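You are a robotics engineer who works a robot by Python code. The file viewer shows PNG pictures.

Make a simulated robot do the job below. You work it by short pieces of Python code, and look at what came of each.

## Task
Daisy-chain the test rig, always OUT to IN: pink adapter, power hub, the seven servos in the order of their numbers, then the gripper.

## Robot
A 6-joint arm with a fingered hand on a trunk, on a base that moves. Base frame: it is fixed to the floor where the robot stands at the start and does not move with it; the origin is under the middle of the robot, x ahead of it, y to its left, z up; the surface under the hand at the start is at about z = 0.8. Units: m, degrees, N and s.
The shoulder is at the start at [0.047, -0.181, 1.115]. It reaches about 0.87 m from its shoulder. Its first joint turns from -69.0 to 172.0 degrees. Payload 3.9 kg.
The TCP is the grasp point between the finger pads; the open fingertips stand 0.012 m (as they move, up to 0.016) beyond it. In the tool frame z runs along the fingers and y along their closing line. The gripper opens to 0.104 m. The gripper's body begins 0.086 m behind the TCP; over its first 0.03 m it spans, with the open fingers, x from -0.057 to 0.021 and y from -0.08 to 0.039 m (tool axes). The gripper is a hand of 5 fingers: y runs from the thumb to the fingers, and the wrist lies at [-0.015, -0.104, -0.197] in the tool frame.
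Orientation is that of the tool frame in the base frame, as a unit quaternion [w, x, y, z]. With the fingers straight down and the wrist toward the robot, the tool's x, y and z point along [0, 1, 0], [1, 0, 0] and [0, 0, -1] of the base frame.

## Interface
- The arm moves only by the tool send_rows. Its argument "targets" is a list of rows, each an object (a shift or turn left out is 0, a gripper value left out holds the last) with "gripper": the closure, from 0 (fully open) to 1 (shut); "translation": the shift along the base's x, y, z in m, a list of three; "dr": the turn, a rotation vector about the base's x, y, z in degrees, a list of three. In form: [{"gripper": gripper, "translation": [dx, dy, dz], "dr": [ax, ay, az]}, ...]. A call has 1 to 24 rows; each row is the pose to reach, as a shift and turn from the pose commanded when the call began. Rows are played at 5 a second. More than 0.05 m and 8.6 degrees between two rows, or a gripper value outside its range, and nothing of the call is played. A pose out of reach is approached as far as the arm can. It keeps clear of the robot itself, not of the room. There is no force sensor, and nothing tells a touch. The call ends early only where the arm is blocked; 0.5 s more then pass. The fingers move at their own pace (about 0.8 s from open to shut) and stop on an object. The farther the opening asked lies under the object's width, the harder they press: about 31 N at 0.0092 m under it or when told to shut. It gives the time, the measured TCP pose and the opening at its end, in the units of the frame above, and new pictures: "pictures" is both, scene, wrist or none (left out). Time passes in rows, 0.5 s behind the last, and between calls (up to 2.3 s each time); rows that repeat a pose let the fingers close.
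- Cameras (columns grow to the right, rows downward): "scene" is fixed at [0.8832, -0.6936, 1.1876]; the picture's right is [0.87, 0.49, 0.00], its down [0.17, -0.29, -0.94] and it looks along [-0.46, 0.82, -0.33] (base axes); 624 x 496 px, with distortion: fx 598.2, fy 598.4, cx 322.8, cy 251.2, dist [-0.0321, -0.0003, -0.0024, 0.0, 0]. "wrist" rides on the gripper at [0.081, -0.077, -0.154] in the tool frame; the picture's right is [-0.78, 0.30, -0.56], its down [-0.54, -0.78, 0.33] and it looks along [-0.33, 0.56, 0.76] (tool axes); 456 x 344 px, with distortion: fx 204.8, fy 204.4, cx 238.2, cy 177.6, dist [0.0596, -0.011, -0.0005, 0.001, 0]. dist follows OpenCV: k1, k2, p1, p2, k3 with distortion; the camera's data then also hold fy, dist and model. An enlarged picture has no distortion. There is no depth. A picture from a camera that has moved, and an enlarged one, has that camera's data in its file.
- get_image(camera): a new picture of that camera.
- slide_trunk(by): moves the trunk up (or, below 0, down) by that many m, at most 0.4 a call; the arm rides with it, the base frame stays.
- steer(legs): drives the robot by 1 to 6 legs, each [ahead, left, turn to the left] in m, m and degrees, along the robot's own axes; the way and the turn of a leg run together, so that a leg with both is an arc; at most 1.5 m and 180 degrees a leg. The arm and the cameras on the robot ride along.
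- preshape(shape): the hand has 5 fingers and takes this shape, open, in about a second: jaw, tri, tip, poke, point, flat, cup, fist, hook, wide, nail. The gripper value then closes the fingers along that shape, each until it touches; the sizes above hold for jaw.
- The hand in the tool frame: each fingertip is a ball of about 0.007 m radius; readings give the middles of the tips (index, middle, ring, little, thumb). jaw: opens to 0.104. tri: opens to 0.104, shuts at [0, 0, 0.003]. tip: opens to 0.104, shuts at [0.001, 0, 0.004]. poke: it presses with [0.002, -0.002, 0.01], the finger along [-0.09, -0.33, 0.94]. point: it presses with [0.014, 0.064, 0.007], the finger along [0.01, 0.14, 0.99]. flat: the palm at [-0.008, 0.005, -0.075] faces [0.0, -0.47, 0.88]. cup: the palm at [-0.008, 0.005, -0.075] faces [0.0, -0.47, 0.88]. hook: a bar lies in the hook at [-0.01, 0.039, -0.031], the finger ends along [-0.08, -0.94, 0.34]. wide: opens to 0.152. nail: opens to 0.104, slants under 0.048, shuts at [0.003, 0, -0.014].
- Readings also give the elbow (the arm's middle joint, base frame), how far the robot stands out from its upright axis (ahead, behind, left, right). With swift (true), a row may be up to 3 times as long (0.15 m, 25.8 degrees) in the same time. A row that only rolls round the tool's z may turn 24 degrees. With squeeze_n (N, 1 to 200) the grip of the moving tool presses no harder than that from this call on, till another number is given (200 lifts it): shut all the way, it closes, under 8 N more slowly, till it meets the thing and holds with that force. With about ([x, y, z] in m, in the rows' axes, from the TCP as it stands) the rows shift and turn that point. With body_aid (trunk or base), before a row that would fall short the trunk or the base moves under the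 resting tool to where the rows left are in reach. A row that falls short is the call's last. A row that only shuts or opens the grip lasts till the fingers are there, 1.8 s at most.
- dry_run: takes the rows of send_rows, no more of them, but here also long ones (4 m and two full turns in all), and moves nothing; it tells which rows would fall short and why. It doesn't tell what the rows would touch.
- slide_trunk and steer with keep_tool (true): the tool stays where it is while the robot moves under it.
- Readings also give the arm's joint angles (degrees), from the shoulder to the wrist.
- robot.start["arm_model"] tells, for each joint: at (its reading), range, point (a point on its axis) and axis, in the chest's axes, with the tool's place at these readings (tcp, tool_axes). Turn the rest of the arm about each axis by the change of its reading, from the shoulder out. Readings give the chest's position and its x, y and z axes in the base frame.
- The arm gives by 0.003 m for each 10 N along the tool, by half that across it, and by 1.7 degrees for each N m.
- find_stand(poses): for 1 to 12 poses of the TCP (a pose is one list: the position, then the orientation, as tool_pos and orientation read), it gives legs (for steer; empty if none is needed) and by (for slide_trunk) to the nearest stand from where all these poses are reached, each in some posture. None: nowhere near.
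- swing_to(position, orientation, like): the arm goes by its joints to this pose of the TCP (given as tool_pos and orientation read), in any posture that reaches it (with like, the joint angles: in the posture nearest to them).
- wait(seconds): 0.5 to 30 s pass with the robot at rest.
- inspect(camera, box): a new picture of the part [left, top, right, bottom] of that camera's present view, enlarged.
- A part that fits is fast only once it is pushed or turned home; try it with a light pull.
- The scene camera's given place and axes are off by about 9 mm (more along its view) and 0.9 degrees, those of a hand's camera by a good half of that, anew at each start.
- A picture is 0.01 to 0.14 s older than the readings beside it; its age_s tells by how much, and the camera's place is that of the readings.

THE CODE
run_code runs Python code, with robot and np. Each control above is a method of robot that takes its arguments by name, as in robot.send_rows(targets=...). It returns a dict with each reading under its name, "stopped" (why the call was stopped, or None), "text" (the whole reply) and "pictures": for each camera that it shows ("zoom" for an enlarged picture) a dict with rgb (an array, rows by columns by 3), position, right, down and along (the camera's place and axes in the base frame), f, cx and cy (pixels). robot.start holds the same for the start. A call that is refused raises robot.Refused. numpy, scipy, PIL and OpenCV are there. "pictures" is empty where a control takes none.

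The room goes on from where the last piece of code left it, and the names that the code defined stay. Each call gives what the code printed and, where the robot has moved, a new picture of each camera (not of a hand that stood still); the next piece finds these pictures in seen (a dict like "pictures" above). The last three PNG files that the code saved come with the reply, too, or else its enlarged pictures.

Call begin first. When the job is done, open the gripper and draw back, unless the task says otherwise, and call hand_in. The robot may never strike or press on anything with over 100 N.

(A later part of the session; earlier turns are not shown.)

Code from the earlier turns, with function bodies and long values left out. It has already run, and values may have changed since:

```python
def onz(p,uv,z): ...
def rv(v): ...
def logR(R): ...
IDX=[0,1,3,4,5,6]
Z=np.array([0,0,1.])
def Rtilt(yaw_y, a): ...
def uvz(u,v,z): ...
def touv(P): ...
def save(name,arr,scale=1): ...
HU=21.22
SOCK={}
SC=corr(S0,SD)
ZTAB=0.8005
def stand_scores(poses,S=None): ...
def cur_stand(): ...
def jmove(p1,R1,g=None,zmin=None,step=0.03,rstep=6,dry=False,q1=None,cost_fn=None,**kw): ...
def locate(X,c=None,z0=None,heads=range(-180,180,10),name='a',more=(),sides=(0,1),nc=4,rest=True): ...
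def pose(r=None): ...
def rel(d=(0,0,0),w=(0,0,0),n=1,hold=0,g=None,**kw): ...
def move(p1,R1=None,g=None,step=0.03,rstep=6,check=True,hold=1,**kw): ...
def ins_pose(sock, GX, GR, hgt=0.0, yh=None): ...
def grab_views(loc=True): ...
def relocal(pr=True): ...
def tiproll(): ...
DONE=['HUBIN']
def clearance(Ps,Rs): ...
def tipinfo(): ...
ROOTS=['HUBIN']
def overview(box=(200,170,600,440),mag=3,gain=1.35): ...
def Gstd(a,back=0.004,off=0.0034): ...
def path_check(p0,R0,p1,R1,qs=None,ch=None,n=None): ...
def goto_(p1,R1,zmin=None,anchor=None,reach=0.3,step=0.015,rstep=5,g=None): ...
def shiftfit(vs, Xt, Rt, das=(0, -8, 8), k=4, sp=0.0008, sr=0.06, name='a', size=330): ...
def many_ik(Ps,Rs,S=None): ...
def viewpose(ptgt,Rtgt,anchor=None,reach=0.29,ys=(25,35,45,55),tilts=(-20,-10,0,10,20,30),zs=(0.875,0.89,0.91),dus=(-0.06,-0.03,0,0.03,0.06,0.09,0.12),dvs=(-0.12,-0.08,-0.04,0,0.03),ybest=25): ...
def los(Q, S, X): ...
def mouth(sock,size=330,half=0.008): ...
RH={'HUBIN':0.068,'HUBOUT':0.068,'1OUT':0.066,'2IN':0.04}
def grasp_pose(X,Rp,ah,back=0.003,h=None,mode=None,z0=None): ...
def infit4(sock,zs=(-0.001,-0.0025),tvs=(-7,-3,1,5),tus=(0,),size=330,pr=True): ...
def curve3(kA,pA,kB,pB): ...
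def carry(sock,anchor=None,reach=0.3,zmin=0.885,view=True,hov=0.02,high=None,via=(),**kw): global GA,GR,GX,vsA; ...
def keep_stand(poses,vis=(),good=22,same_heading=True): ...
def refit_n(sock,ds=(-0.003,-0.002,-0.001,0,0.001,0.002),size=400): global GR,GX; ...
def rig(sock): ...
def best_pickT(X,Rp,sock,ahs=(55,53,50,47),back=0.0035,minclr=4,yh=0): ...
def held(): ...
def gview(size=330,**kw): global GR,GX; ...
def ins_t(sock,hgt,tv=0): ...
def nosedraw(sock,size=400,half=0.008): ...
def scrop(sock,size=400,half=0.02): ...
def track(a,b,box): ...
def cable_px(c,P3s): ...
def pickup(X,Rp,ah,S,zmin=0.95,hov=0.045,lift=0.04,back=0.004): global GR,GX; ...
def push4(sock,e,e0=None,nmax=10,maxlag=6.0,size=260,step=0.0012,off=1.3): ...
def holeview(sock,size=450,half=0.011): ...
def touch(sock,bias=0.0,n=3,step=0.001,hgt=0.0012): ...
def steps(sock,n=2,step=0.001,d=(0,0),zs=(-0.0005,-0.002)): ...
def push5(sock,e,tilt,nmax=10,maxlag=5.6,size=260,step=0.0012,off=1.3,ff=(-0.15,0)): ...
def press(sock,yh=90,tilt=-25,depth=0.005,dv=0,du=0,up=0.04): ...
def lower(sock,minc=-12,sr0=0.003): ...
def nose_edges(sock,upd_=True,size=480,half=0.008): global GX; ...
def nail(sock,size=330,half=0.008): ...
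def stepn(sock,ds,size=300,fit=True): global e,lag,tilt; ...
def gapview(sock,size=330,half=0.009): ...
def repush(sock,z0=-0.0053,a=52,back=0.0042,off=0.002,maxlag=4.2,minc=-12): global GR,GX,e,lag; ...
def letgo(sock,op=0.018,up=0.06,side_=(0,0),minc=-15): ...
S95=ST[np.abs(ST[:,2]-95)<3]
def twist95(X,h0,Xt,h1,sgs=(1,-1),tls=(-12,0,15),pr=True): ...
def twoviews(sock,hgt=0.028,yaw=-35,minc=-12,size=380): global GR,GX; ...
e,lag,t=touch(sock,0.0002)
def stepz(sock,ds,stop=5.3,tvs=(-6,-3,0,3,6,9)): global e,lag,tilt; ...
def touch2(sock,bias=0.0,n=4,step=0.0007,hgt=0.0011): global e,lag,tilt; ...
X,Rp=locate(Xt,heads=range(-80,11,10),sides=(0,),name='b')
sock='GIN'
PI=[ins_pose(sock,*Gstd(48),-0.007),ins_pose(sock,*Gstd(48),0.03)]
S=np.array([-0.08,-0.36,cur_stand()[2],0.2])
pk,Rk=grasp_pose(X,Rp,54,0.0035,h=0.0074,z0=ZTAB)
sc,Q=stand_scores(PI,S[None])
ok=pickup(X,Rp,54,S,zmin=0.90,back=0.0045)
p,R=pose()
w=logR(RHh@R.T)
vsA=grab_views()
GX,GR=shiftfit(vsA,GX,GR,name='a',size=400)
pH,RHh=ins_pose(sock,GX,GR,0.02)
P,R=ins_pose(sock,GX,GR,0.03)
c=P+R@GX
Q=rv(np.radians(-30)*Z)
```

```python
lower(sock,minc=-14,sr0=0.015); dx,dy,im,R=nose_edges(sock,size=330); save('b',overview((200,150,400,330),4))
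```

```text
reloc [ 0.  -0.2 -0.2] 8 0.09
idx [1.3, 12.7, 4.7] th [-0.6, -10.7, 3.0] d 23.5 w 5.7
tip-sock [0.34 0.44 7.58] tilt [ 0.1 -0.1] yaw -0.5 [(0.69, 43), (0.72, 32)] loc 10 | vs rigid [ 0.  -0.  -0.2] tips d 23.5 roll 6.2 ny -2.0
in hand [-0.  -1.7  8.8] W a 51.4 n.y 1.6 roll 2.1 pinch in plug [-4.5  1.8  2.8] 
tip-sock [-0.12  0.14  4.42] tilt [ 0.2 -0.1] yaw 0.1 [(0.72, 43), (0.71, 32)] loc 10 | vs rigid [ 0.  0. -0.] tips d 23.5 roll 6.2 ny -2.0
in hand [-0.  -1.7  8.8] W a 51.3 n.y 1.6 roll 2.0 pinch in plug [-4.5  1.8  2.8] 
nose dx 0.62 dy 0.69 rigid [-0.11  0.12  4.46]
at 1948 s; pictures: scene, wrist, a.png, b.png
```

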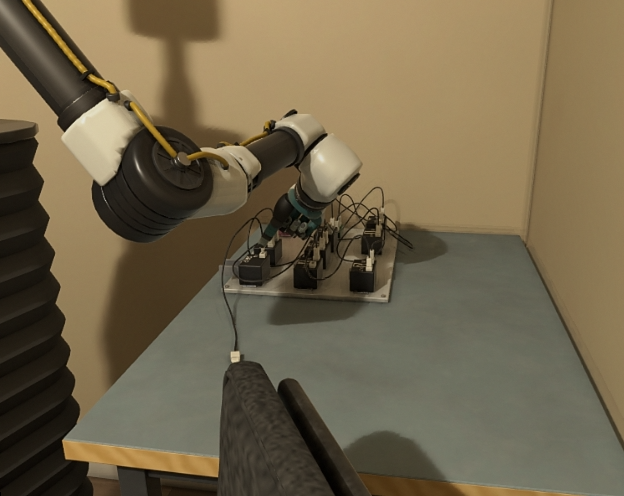

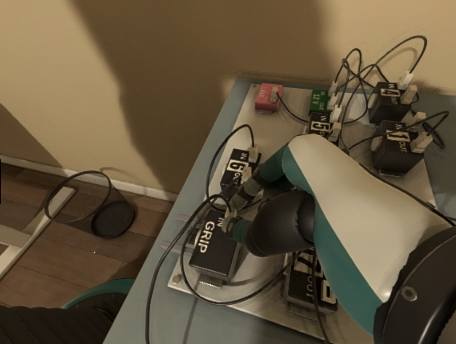

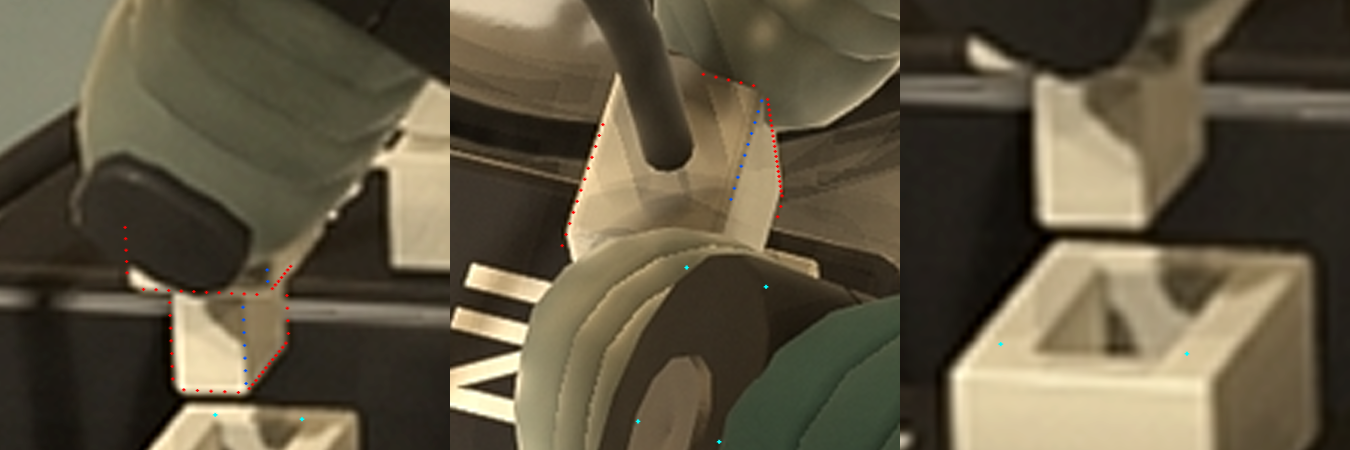

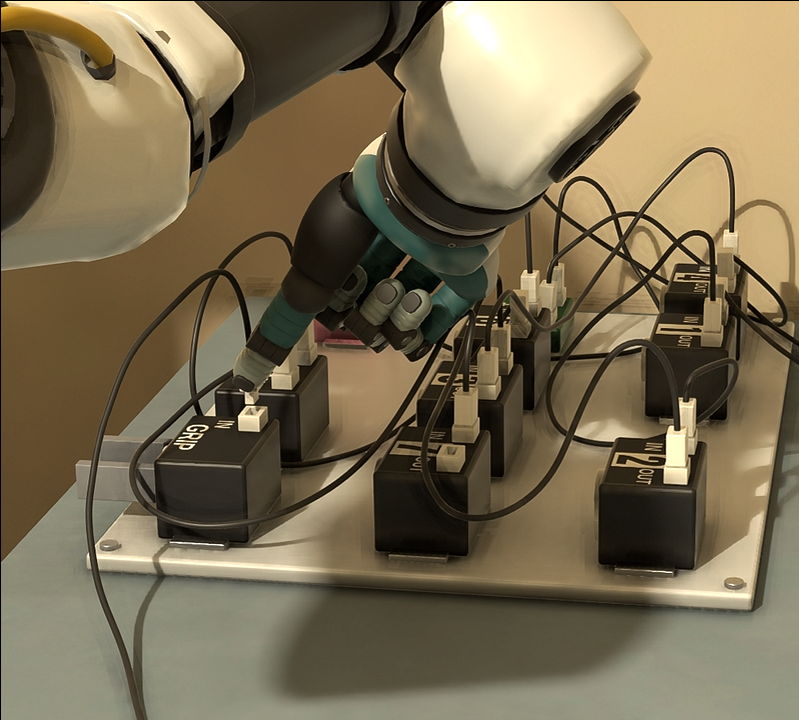

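```python
touch2(sock,-0.0001,n=5)
```

```text
[-0.11  0.22  4.46]; [ 0.13 -0.64  3.05]; [ 0.34 -0.78  1.57]; [ 0.35 -0.08  1.23]; [ 0.33 -0.01  1.27]; [0.28 0.64 0.95]; [0.4  0.45 0.81]; [-0.35  0.16  1.27]; [-0.27  0.09  1.13]; 
rigid [-0.1 -0.1  0.9] lag [ 0.  -0.   0.5] d 23.5 | fit [0.2 0.1 1.1] tilt [1. 0.] yaw -1 [0.65, 0.68] 
rigid [ 0.3 -0.2 -0.2] lag [ 0.4 -0.1  0.1] d 21.6 | fit [0.2 0.2 0.2] tilt [-0.  2.] yaw -0 [0.62, 0.68] 
rigid [-0.1 -0.3 -0.6] lag [-0.  -0.2  0.4] d 21.9 | fit [ 0.3  0.2 -0.8] tilt [3. 1.] yaw 0 [0.57, 0.63] 
rigid [-0.3 -0.5 -0.6] lag [-0.3 -0.4  1.1] d 23.5 | fit [-0.1  0.1 -0.5] tilt [1. 1.] yaw -0 [0.54, 0.66] 
rigid [ 0.4 -0.4 -1.4] lag [ 0.5 -0.3  1. ] d 21.7 | fit [ 0.4  0.2 -0.7] tilt [2. 3.] yaw 1 [0.52, 0.63]
at 1958 s; pictures: scene, wrist, b.png
```

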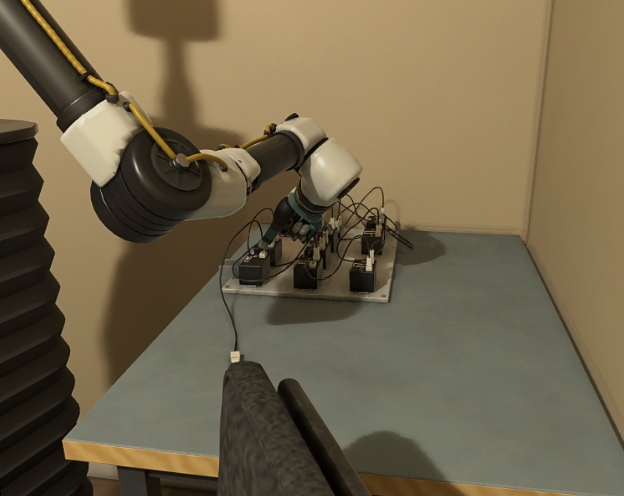

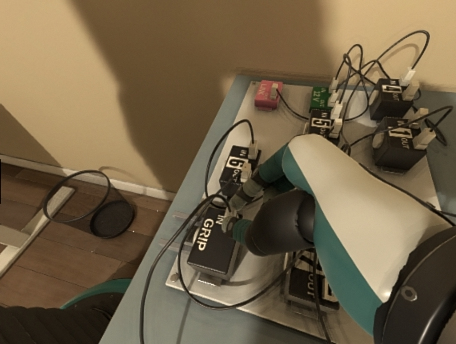

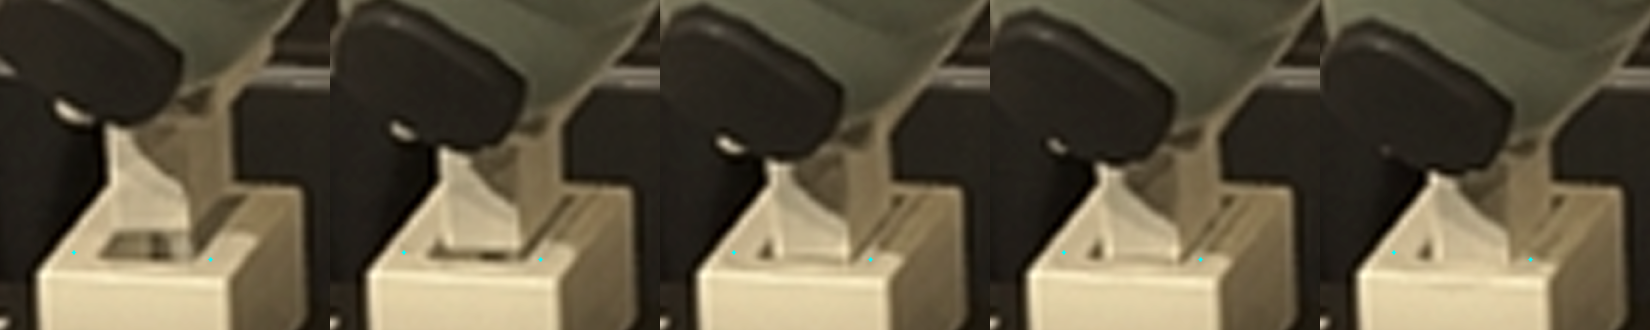

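```python
ck=stepz(sock,[(-0.2,0.05,-0.9)]*3,stop=3.5)
```

```text
rigid [ 0.1 -0.3 -2.1] lag [ 0.3 -0.4  1.2] d 21.7 | fit [-0.2 -0.  -1.2] tilt [1. 1.] yaw -0 [0.47, 0.63] [(16, 1, np.float64(-1.2)), (16, 1, np.float64(-1.3)), (16, 3, np.float64(-1.1))]
rigid [ 0.1 -0.3 -2.2] lag [ 0.5 -0.4  2. ] d 21.7 | fit [ 0.3  0.3 -1. ] tilt [3. 2.] yaw 1 [0.43, 0.63] [(16, 2, np.float64(-1.0)), (16, 1, np.float64(-1.3)), (16, 3, np.float64(-1.2))]
rigid [ 0.   0.2 -3.1] lag [0.6 0.1 2. ] d 20.9 | fit [ 0.4  0.4 -2.2] tilt [4. 1.] yaw 1 [0.49, 0.66] [(17, 1, np.float64(-2.2)), (15, -3, np.float64(-0.6)), (15, -1, np.float64(-2.2))]
at 1961 s; pictures: scene, wrist, a.png
```

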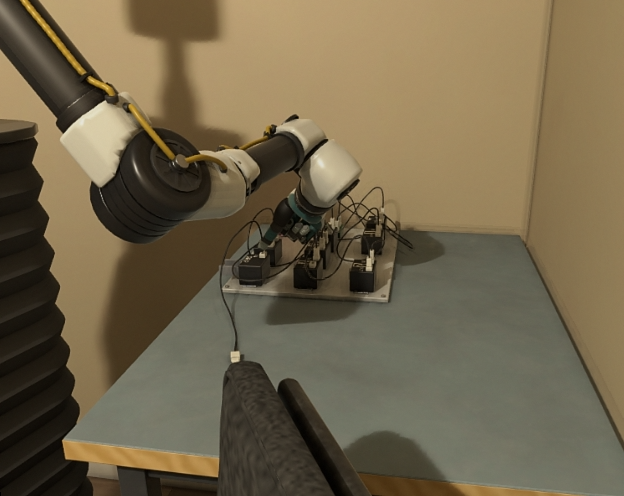

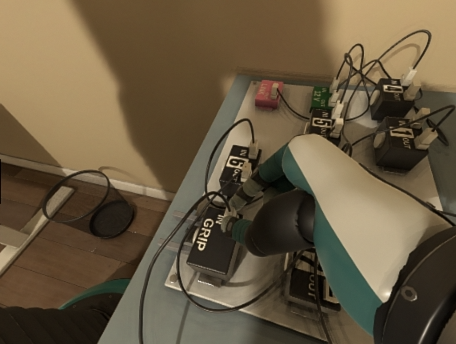

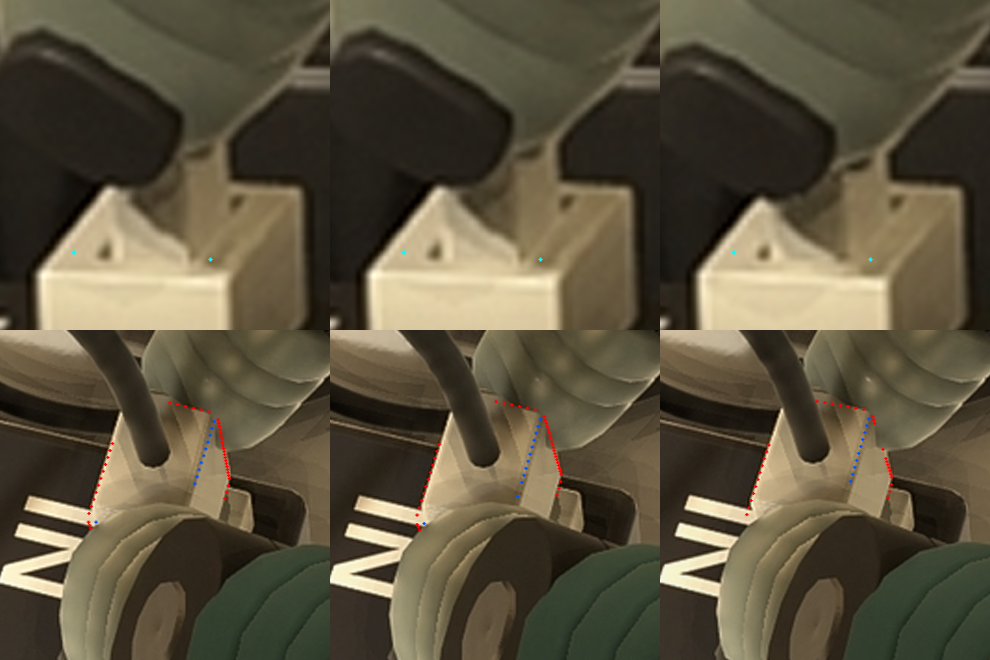

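```python
ck=stepz(sock,[(0.3,-0.1,-1.0),(0.2,-0.15,-1.0),(0.1,-0.2,-1.0),(0,-0.2,-1.0),(0,-0.2,-1.0)],stop=4.8)
```

```text
rigid [ 0.8  0.3 -3.7] lag [1.1 0.3 2.4] d 20.9 | fit [ 0.3  0.4 -2.6] tilt [1. 1.] yaw 1 [0.43, 0.68] [(15, 1, np.float64(-2.6)), (15, 1, np.float64(-1.8)), (15, -2, np.float64(-2.9))]
rigid [ 0.7  0.3 -4. ] lag [0.9 0.4 3.1] d 20.9 | fit [ 0.1  0.2 -3. ] tilt [ 1. -2.] yaw 0 [0.41, 0.7] [(15, -2, np.float64(-3.0)), (14, 0, np.float64(-1.8)), (14, -2, np.float64(-2.5))]
rigid [ 0.8 -0.  -4.5] lag [0.9 0.3 3.5] d 22.7 | fit [ 0.2  0.  -3.9] tilt [ 1. -2.] yaw 0 [0.44, 0.67] [(17, -2, np.float64(-3.9)), (16, 0, np.float64(-3.5)), (15, -6, np.float64(-4.3))]
rigid [ 1.  -0.2 -5.1] lag [1.1 0.2 4. ] d 22.7 | fit [-0.2  0.1 -4.5] tilt [-0. -3.] yaw -1 [0.48, 0.66] [(17, -3, np.float64(-4.5)), (16, -2, np.float64(-3.8)), (16, -5, np.float64(-4.8))]
rigid [ 0.5 -0.5 -6.6] lag [0.6 0.2 3.5] d 22.7 | fit [-0.1 -0.  -6.3] tilt [ 2. -2.] yaw -1 [0.53, 0.64] [(17, -2, np.float64(-6.3)), (16, 0, np.float64(-5.8)), (15, -5, np.float64(-6.3))]
at 1964 s; pictures: scene, wrist, a.png
```

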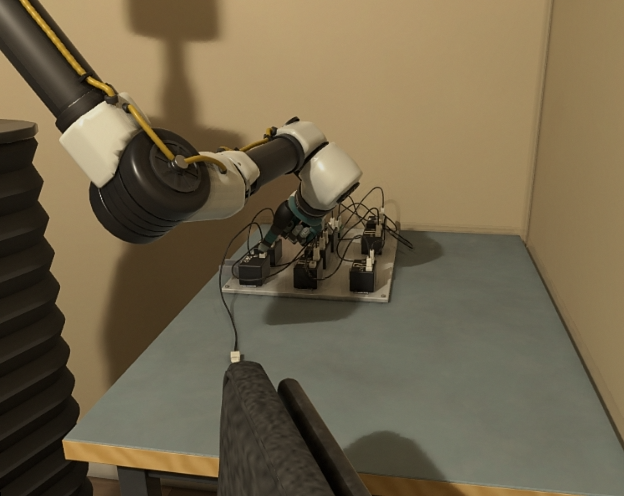

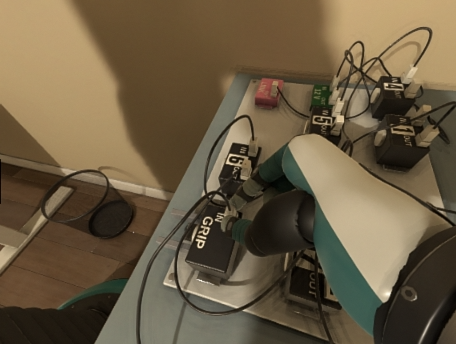

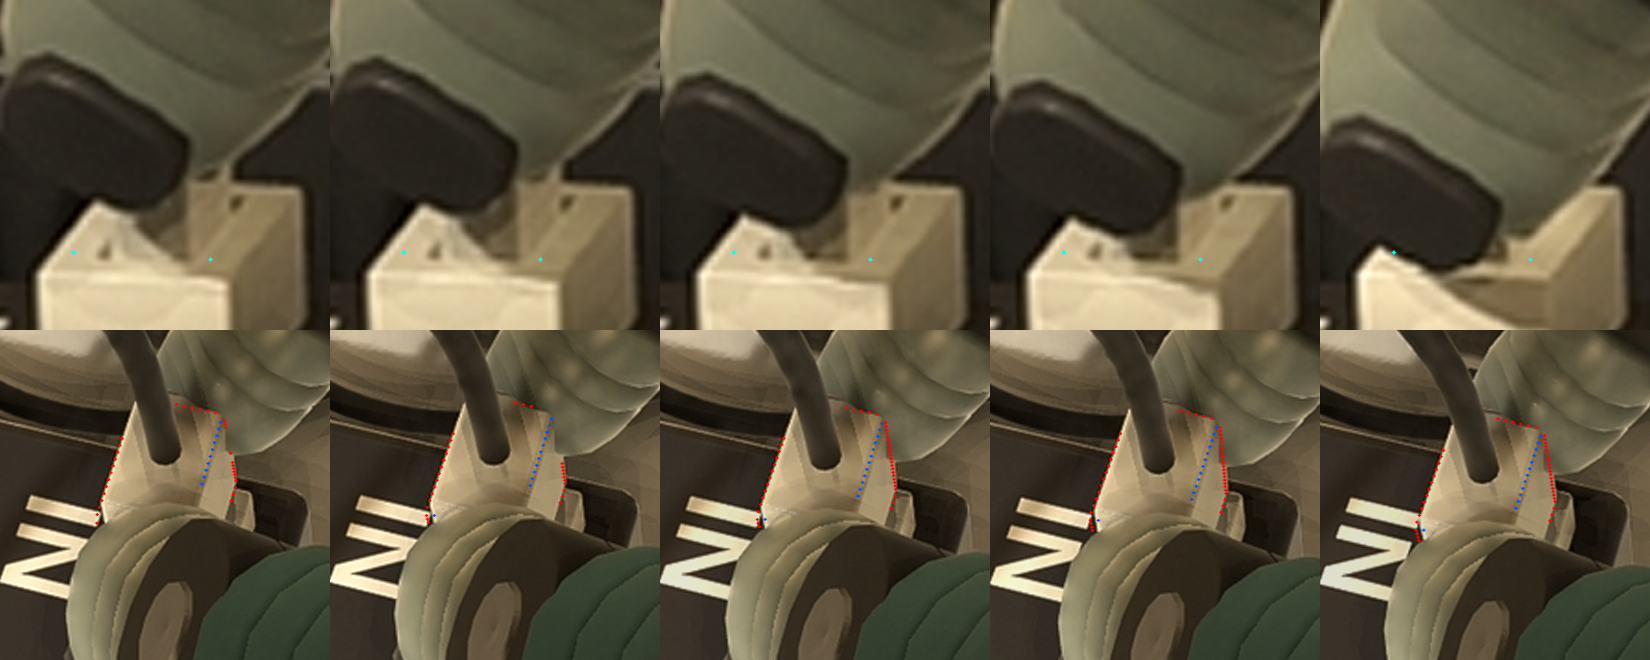

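```python
ck=stepz(sock,[(0.2,-0.15,-0.9)]*4,stop=4.9)
if ck: stepz(sock,[(0,0,-0.9)],stop=4.9)
```

```text
rigid [ 1.5 -0.4 -8.2] lag [1.4 0.5 2.8] d 22.4 | fit [ 0.  -0.2 -7.1] tilt [-1. -3.] yaw 1 [0.51, 0.67] [(16, -3, np.float64(-7.1)), (16, -3, np.float64(-7.1)), (15, 0, np.float64(-6.8))]
rigid [ 1.5 -0.7 -8.5] lag [1.2 0.2 3.4] d 22.4 | fit [-0.3 -0.2 -7.3] tilt [-2. -2.] yaw 1 [0.44, 0.69] [(17, -2, np.float64(-7.3)), (15, 2, np.float64(-6.7)), (14, -1, np.float64(-6.5))]
rigid [ 1.5 -0.8 -8.4] lag [1.  0.4 4.4] d 22.4 | fit [-0.1 -0.4 -7. ] tilt [-2. -3.] yaw 1 [0.36, 0.68] [(16, -3, np.float64(-7.0)), (15, -1, np.float64(-6.5)), (14, -6, np.float64(-6.0))]
rigid [ 1.7 -0.8 -9.2] lag [0.9 0.6 4.5] d 22.4 | fit [ 0.2 -0.1 -5.3] tilt [-3.  2.] yaw 1 [0.72, 0.64] [(18, 2, np.float64(-5.3)), (18, 0, np.float64(-5.5)), (15, -3, np.float64(-6.1))]
at 1967 s; pictures: scene, wrist, a.png
```

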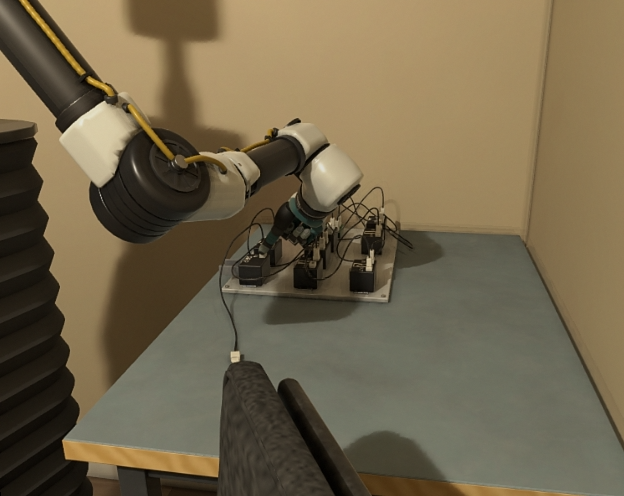

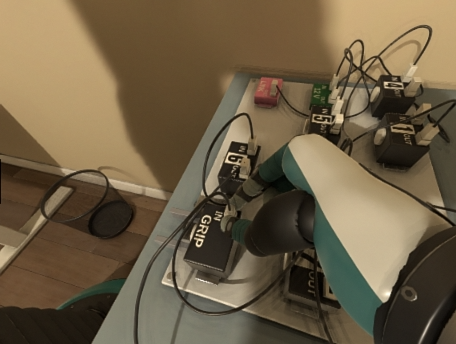

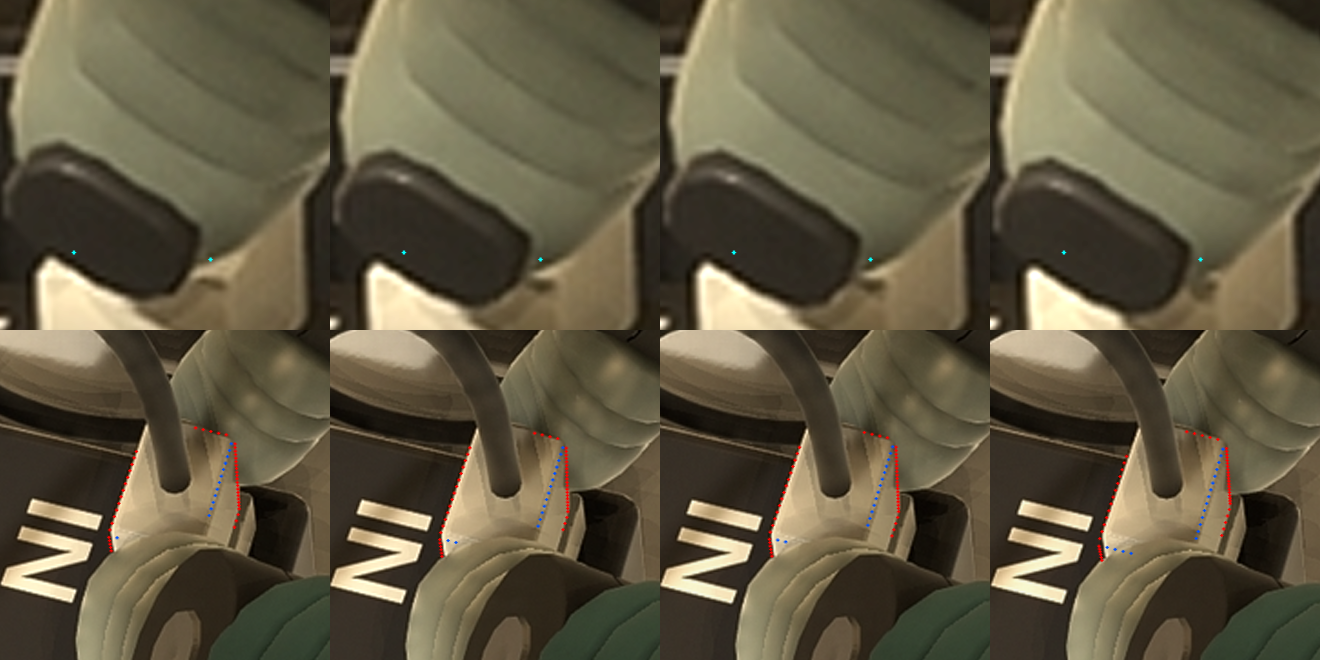

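```python
def pulltest(sock,pull=0.0028):
    global e,lag
    rel(uvz(*(lag*[0.8,0.8,0.85]))/1000+0.0016*Z+uvz(-0.0008,0.0004,0),n=3,hold=1); rel(pull*Z,n=3,hold=1)
    im,e,lag,t,tilt,dd=infit4(sock,zs=(-0.0045,-0.006),tvs=(-3,0,3),size=330); m=mouth(sock)
    for k in range(6):
        rel(-0.0015*Z,n=2,hold=1); e,lag=rig(sock)
        if lag[2]>3.0: break
    save('a',np.hstack([m,im[330:],mouth(sock)]))
pulltest(sock); letgo(sock,op=0.018,up=0.055,side_=(-0.004,0.0))
```

```text
rigid [ 0.5 -1.2 -5.7] lag [-0.2 -0.7 -0.2] d 23.0 | fit [ 0.1 -0.1 -6.5] tilt [0. 1.] yaw 1 [0.55, 0.67] 
rigid [ 0.9 -1.1 -6.3] lag [ 0.2 -0.6  0.7] idx [1.3, 11.2, 4.9] th [0.5, -11.5, 3.6] d 22.8 w 0.2 raw [0.8 0.3 0. ]
rigid [ 1.1 -1.  -6.8] lag [ 0.4 -0.5  1.7] idx [1.3, 11.2, 4.9] th [0.5, -11.5, 3.6] d 22.8 w 0.3 raw [0.7 0.3 0.1]
rigid [ 1.3 -0.8 -7.2] lag [ 0.7 -0.4  2.7] idx [1.3, 11.2, 4.9] th [0.5, -11.5, 3.6] d 22.8 w 0.3 raw [ 0.5  0.2 -0.2]
rigid [ 1.3 -0.6 -7.7] lag [ 0.6 -0.2  3.8] idx [1.3, 11.2, 4.9] th [0.5, -11.5, 3.6] d 22.8 w 0.3 raw [ 0.5  0.2 -0.2]
GIN tip [ 0.17  0.04 -5.75] tilt [-0.5 -0.1] [(0.74, 90)]
at 1977 s; pictures: scene, wrist, a.png, b.png
```

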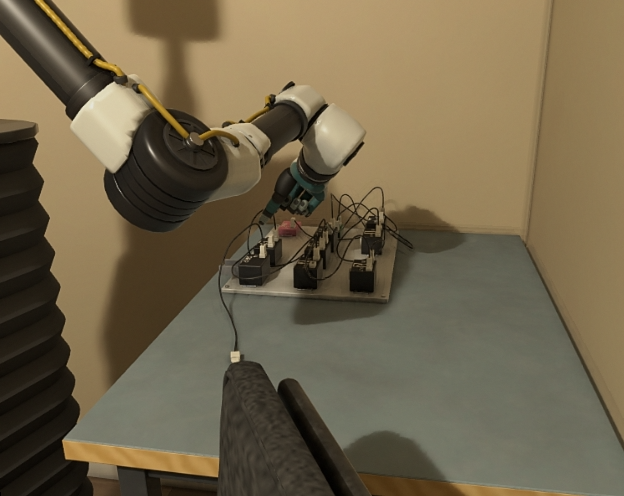

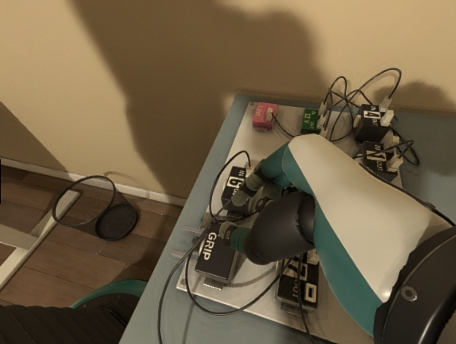

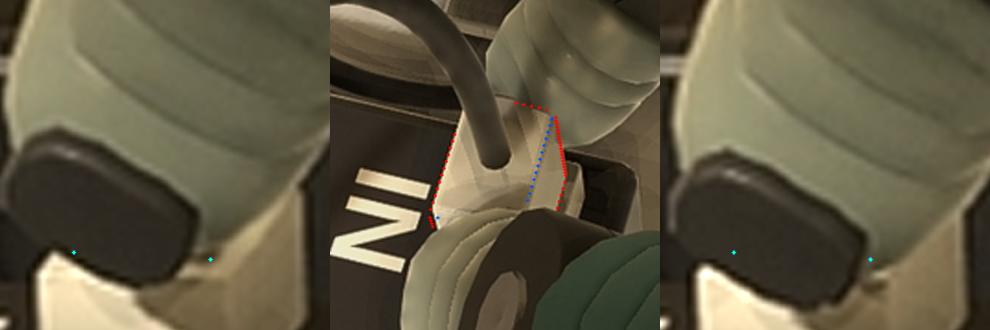

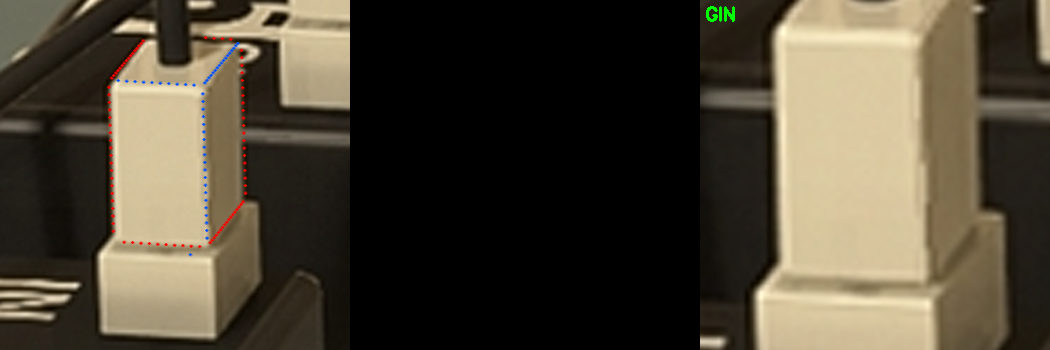

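```python
DONE.append('GIN'); ROOTS.append('GIN'); RH['GIN']=0.055
a=overview((200,160,380,310),5)
p,R=pose(); move(p+uvz(0.005,0.0,0.02),R,step=0.008,minc=-20); b_=overview((200,160,380,310),5); h=min(a.shape[0],b_.shape[0]); save('b',np.hstack([a[:h],b_[:h]]))
X,Rp=locate(onz(SC,[(236,357)],ZTAB+0.004)[0],name='a'); print(np.linalg.norm(X-SOCK['GIN']))
```

```text
plug [ 0.3422 -0.3057  0.8045] head 108.3 up [-0.01  0.    1.  ] score 0.99 iou 0.85 next [(0.95, 0, -72), (0.94, 0, 108), (0.9, 0, -72)]
0.28916863629533823
at 1978 s; pictures: scene, wrist, b.png, a.png
```

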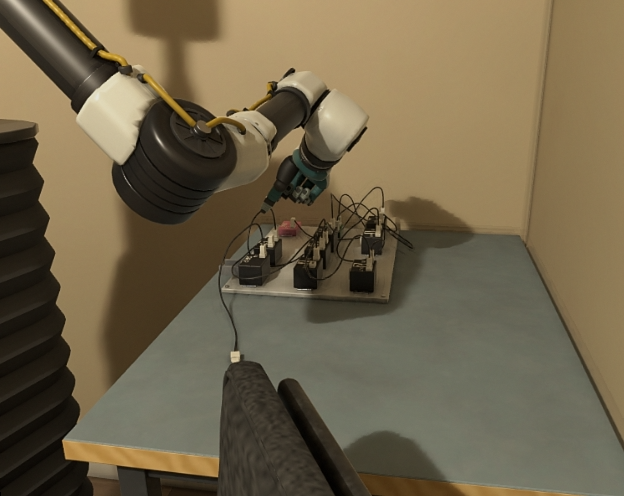

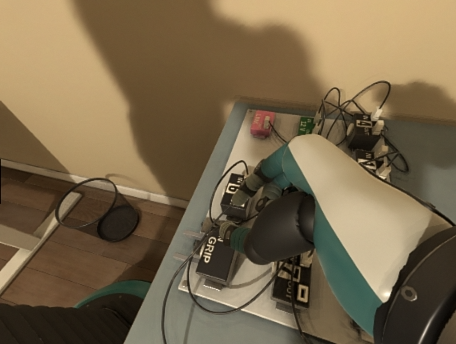

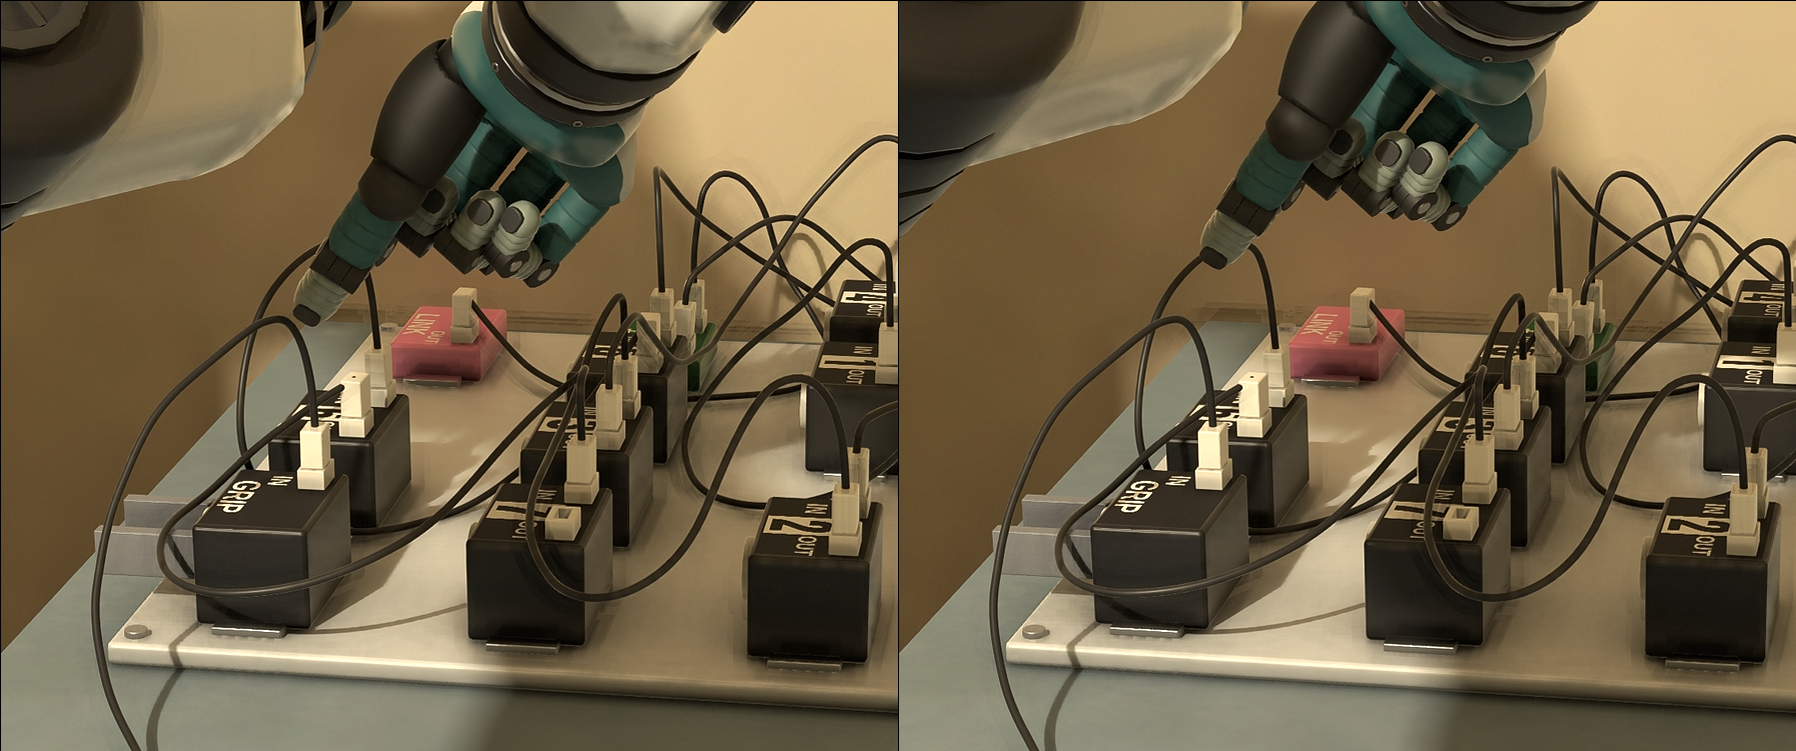

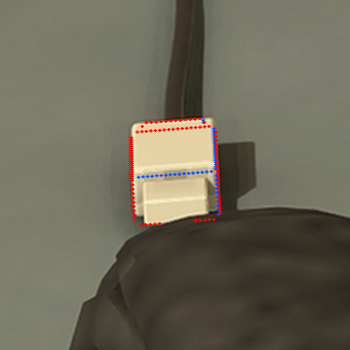

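```python
X,Rp=locate(X,heads=range(-100,-45,5),sides=(0,),name='a')
sock='7OUT'; PI=[ins_pose(sock,*Gstd(51),-0.008),ins_pose(sock,*Gstd(51),0.03)]; print(clearance([PI[0][0]],[PI[0][1]]))
scI,QI=stand_scores(PI,S95); lo=los(QI[0],S95,PI[0][0]-0.012*Z)
pk,Rk=grasp_pose(X,Rp,53,0.0035,h=0.0074,z0=ZTAB); print(clearance([pk],[Rk])); scP,QP=stand_scores([(pk,Rk),(pk+0.045*Z,Rk)],S95)
for i in np.argsort(-np.minimum(scP,scI))[:5]: print(S95[i].round(3),round(scP[i]),round(scI[i]),round(lo[i],3),QP[0,i][IDX].round())
for i in np.argsort(-scI)[:6]: print('ins',S95[i].round(3),round(scP[i]),round(scI[i]),round(lo[i],3))
```

```text
plug [ 0.3414 -0.3033  0.8046] head -72.0 up [ 0.01 -0.    1.  ] score 0.99 iou 0.87 next [(0.96, 0, -72), (0.94, 0, -72), (0.92, 0, -72)]
(-2.4, '2OUTroot', 20)
(19.1, 'table', 5)
[-0.16  -0.218 95.     0.2  ] 18 20 0.085 [-37.  22. 100. -37. -90.  56.]
[-0.16  -0.265 95.     0.2  ] 17 21 0.08 [-29.  19.  97. -41. -91.  51.]
[-0.12 -0.17 95.    0.2 ] 15 8 0.097 [-46.  19. 105. -41. -88.  61.]
[-0.16  -0.312 95.     0.1  ] 0 20 0.053 [ -24.   23.  115.  -38. -107.   38.]
[-0.16  -0.312 95.     0.   ] -99 -6 0.081 [0. 0. 0. 0. 0. 0.]
ins [-0.08 -0.36 95.    0.2 ] -99 29 0.054
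ins [-0.12  -0.312 95.     0.2  ] -99 26 0.069
ins [-0.12 -0.36 95.    0.2 ] -99 25 0.067
ins [-0.16 -0.36 95.    0.1 ] -99 25 0.043
ins [-0.08  -0.312 95.     0.2  ] -99 24 0.062
ins [-0.12 -0.36 95.    0.1 ] -99 23 0.023
at 1978 s; pictures: a.png
```

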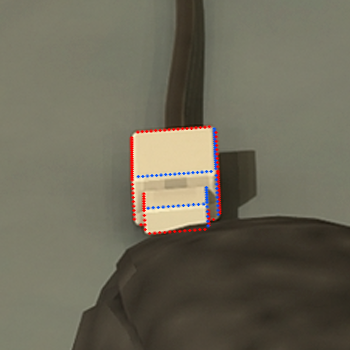

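```python
p,R=pose(); move(p+uvz(0.01,-0.01,0.025),R,step=0.012,minc=-20)
S=np.array([-0.16,-0.265,cur_stand()[2],0.2]); ok=pickup(X,Rp,53,S,zmin=0.95,back=0.004); print(ok)
```

```text
clr (19.1, 'table', 5)
ride [ 0.41 -0.13  0.96] -> [ 0.33 -0.03  0.96]
stand [-0.161 -0.266 94.7    0.2  ]
hand corr [-0.7 -0.6  0.1] [(65, 69)]
hand corr [0.3 0.5 0.6] [(68, 68)]
hand corr [-0.3 -0.1  0.8] [(63, 66)]
final off [-0.2  0.4  1.9]
PC in plug [-4.4  1.   3.4]
idx [0.3, 12.4, 5.7] th [-0.4, -11.1, 3.1] d 23.7 w 4.4
idx [1.1, 11.4, 5.7] th [0.1, -11.8, 4.2] d 23.3 w 4.6
in hand [ 0.7 -1.2  9.1] W a 52.4 n.y -0.1 roll -0.0 pinch in plug [-4.4  1.2  3.4] 
idx [1.1, 11.4, 5.7] th [0.5, -12.3, 3.5] d 23.8 w 6.2
True
at 1995 s; pictures: scene, wrist, a.png
```

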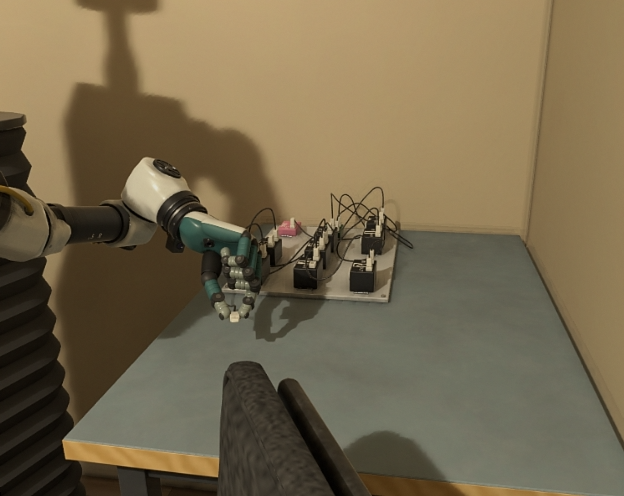

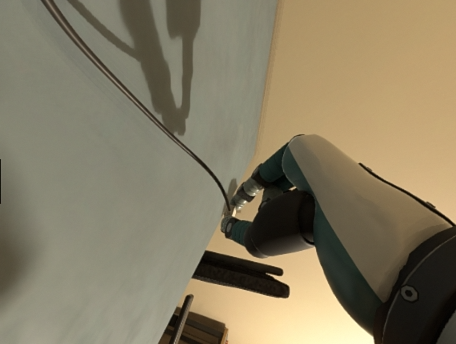

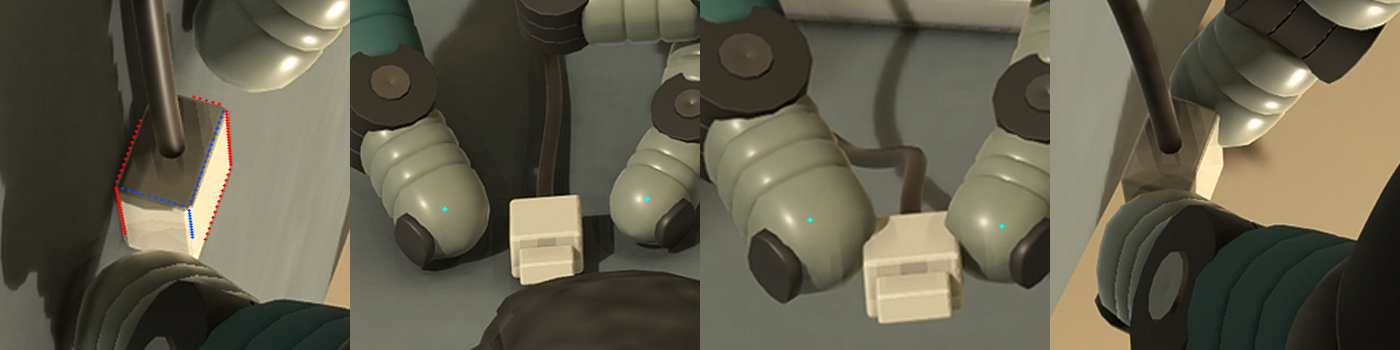

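```python
anchor=SOCK['GIN']; pH,RHh=ins_pose(sock,GX,GR,0.02)
Pv,Rv=viewpose(pH,RHh,anchor,0.27,ys=(25,35,45),tilts=(0,10,20),zs=(0.91,0.925),dus=(-0.02,0.0,0.03),dvs=(-0.12,-0.09),ybest=25)
p,R=pose(); goto_(p+uvz(0.025,0.04,0.035),R); goto_(Pv,Rv,zmin=0.9); print(tipinfo()); relocal()
vsA=grab_views(); GX,GR=shiftfit(vsA,GX,GR,name='a',size=400); print(tiproll()); save('b',overview((190,130,430,375),4))
```

```text
view [ 0.387 -0.147  0.91 ] (25, 20) 11
idx [1.1, 11.4, 5.7] th [1.1, -10.7, 3.1] d 22.3 w 7.0
reloc [ 0.8 -1.2  0.2] 5 0.08
reloc [-0.  -0.  -0.1] 5 0.05
in hand [ 1.6 -0.5  8.1] W a 52.6 n.y 0.5 roll 0.4 pinch in plug [-3.1  0.5  3.5] [(0.56, 96), (0.63, 37)]
in hand [ 1.6 -0.5  8.1] W a 52.5 n.y 0.4 roll 0.2 pinch in plug [-3.1  0.5  3.5] [(0.56, 96), (0.63, 37)]
tips d 22.3 roll 4.1 ny -5.7
at 1999 s; pictures: scene, wrist, a.png, b.png
```

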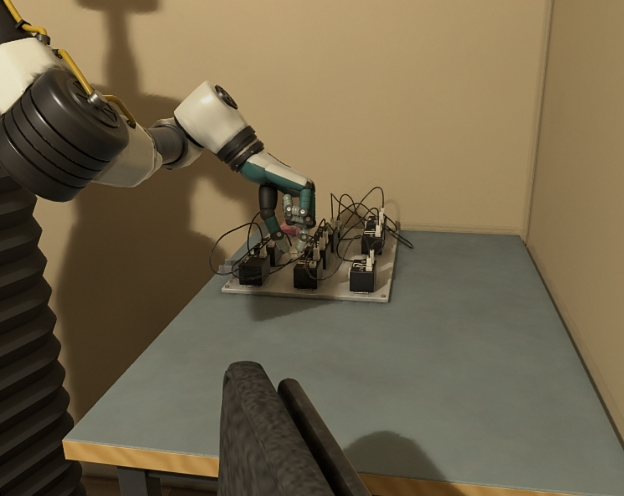

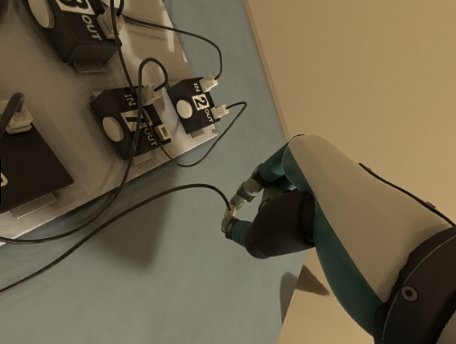

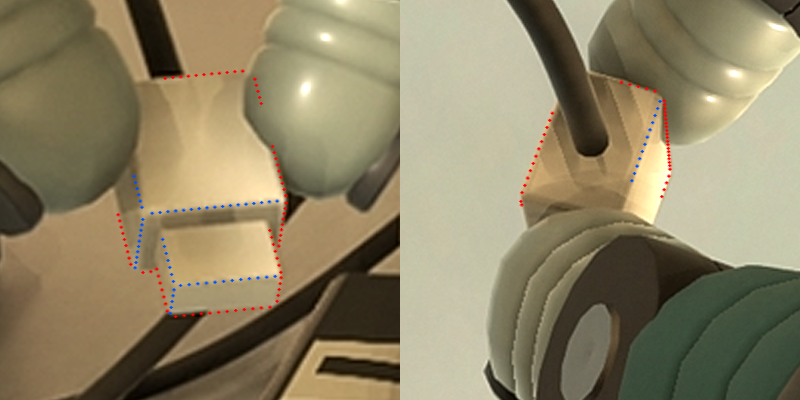

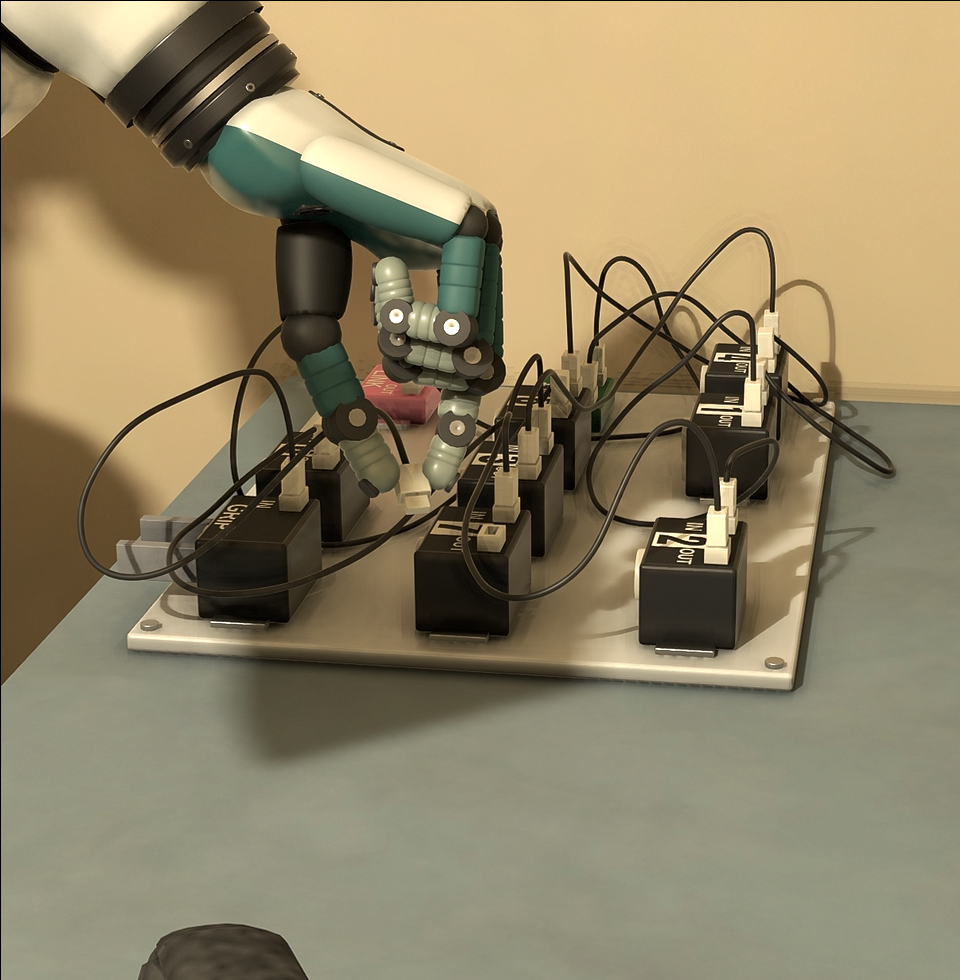

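```python
pH,RHh=ins_pose(sock,GX,GR,0.02); print(touv(pH),clearance([pH,pH-0.028*Z],[RHh,RHh]))
P1=np.r_[pH[:2],0.93]+uvz(0,-0.005,0); print(many_ik([P1],[RHh])[0]); print(jmove(P1,RHh,zmin=0.908,dry=True).round(3))
```

```text
[ 0.4069 -0.0581  0.89  ] (-1.8, '2OUTroot', 20)
[21.1129]
q1 [  3.  64.  68. 115. -74. -35.] viol 0.00 z 0.910..0.934 u 0.39..0.41 v -0.15..-0.06 det 0.23
[[ 0.388 -0.149  0.91 ]
 [ 0.395 -0.117  0.918]
 [ 0.401 -0.099  0.923]
 [ 0.405 -0.09   0.926]
 [ 0.406 -0.088  0.928]
 [ 0.405 -0.087  0.93 ]
 [ 0.404 -0.084  0.933]
 [ 0.404 -0.076  0.934]
 [ 0.407 -0.063  0.93 ]]
at 1999 s; pictures: none, as the robot has not moved
```

```python
jmove(P1,RHh,zmin=0.908,step=0.012,rstep=4); print(tipinfo()); save('b',overview((190,130,430,375),4))
P,R=ins_pose(sock,GX,GR,0.035); c=P+R@GX; Q=rv(np.radians(-28)*Z); print(clearance([P,c+Q@(P-c)],[R,Q@R]),many_ik([P,c+Q@(P-c)],[R,Q@R])[0],path_check(P,R,c+Q@(P-c),Q@R)[0])
relocal(); vsC=grab_views(); X2,R2=shiftfit(vsC,GX,GR,name='a',sr=np.array([0.04,0.08,0.02]))
```

```text
idx [1.1, 11.4, 5.7] th [1.1, -10.7, 3.1] d 22.3 w 4.8
(10.2, '7INroot', 0) [22.6633  6.9805] True
reloc [ 0.   0.9 -0.1] 6 0.1
reloc [-0.1 -0.   0.1] 6 0.07
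in hand [ 1.5 -0.8  8.6] W a 50.3 n.y 2.0 roll 4.2 pinch in plug [-3.4  0.6  3.9] [(0.48, 39), (0.64, 36)]
in hand [ 1.5 -0.6  8.7] W a 50.0 n.y 3.0 roll 4.5 pinch in plug [-3.4  0.5  4. ] [(0.49, 39), (0.65, 36)]
at 2006 s; pictures: scene, wrist, b.png, a.png
```

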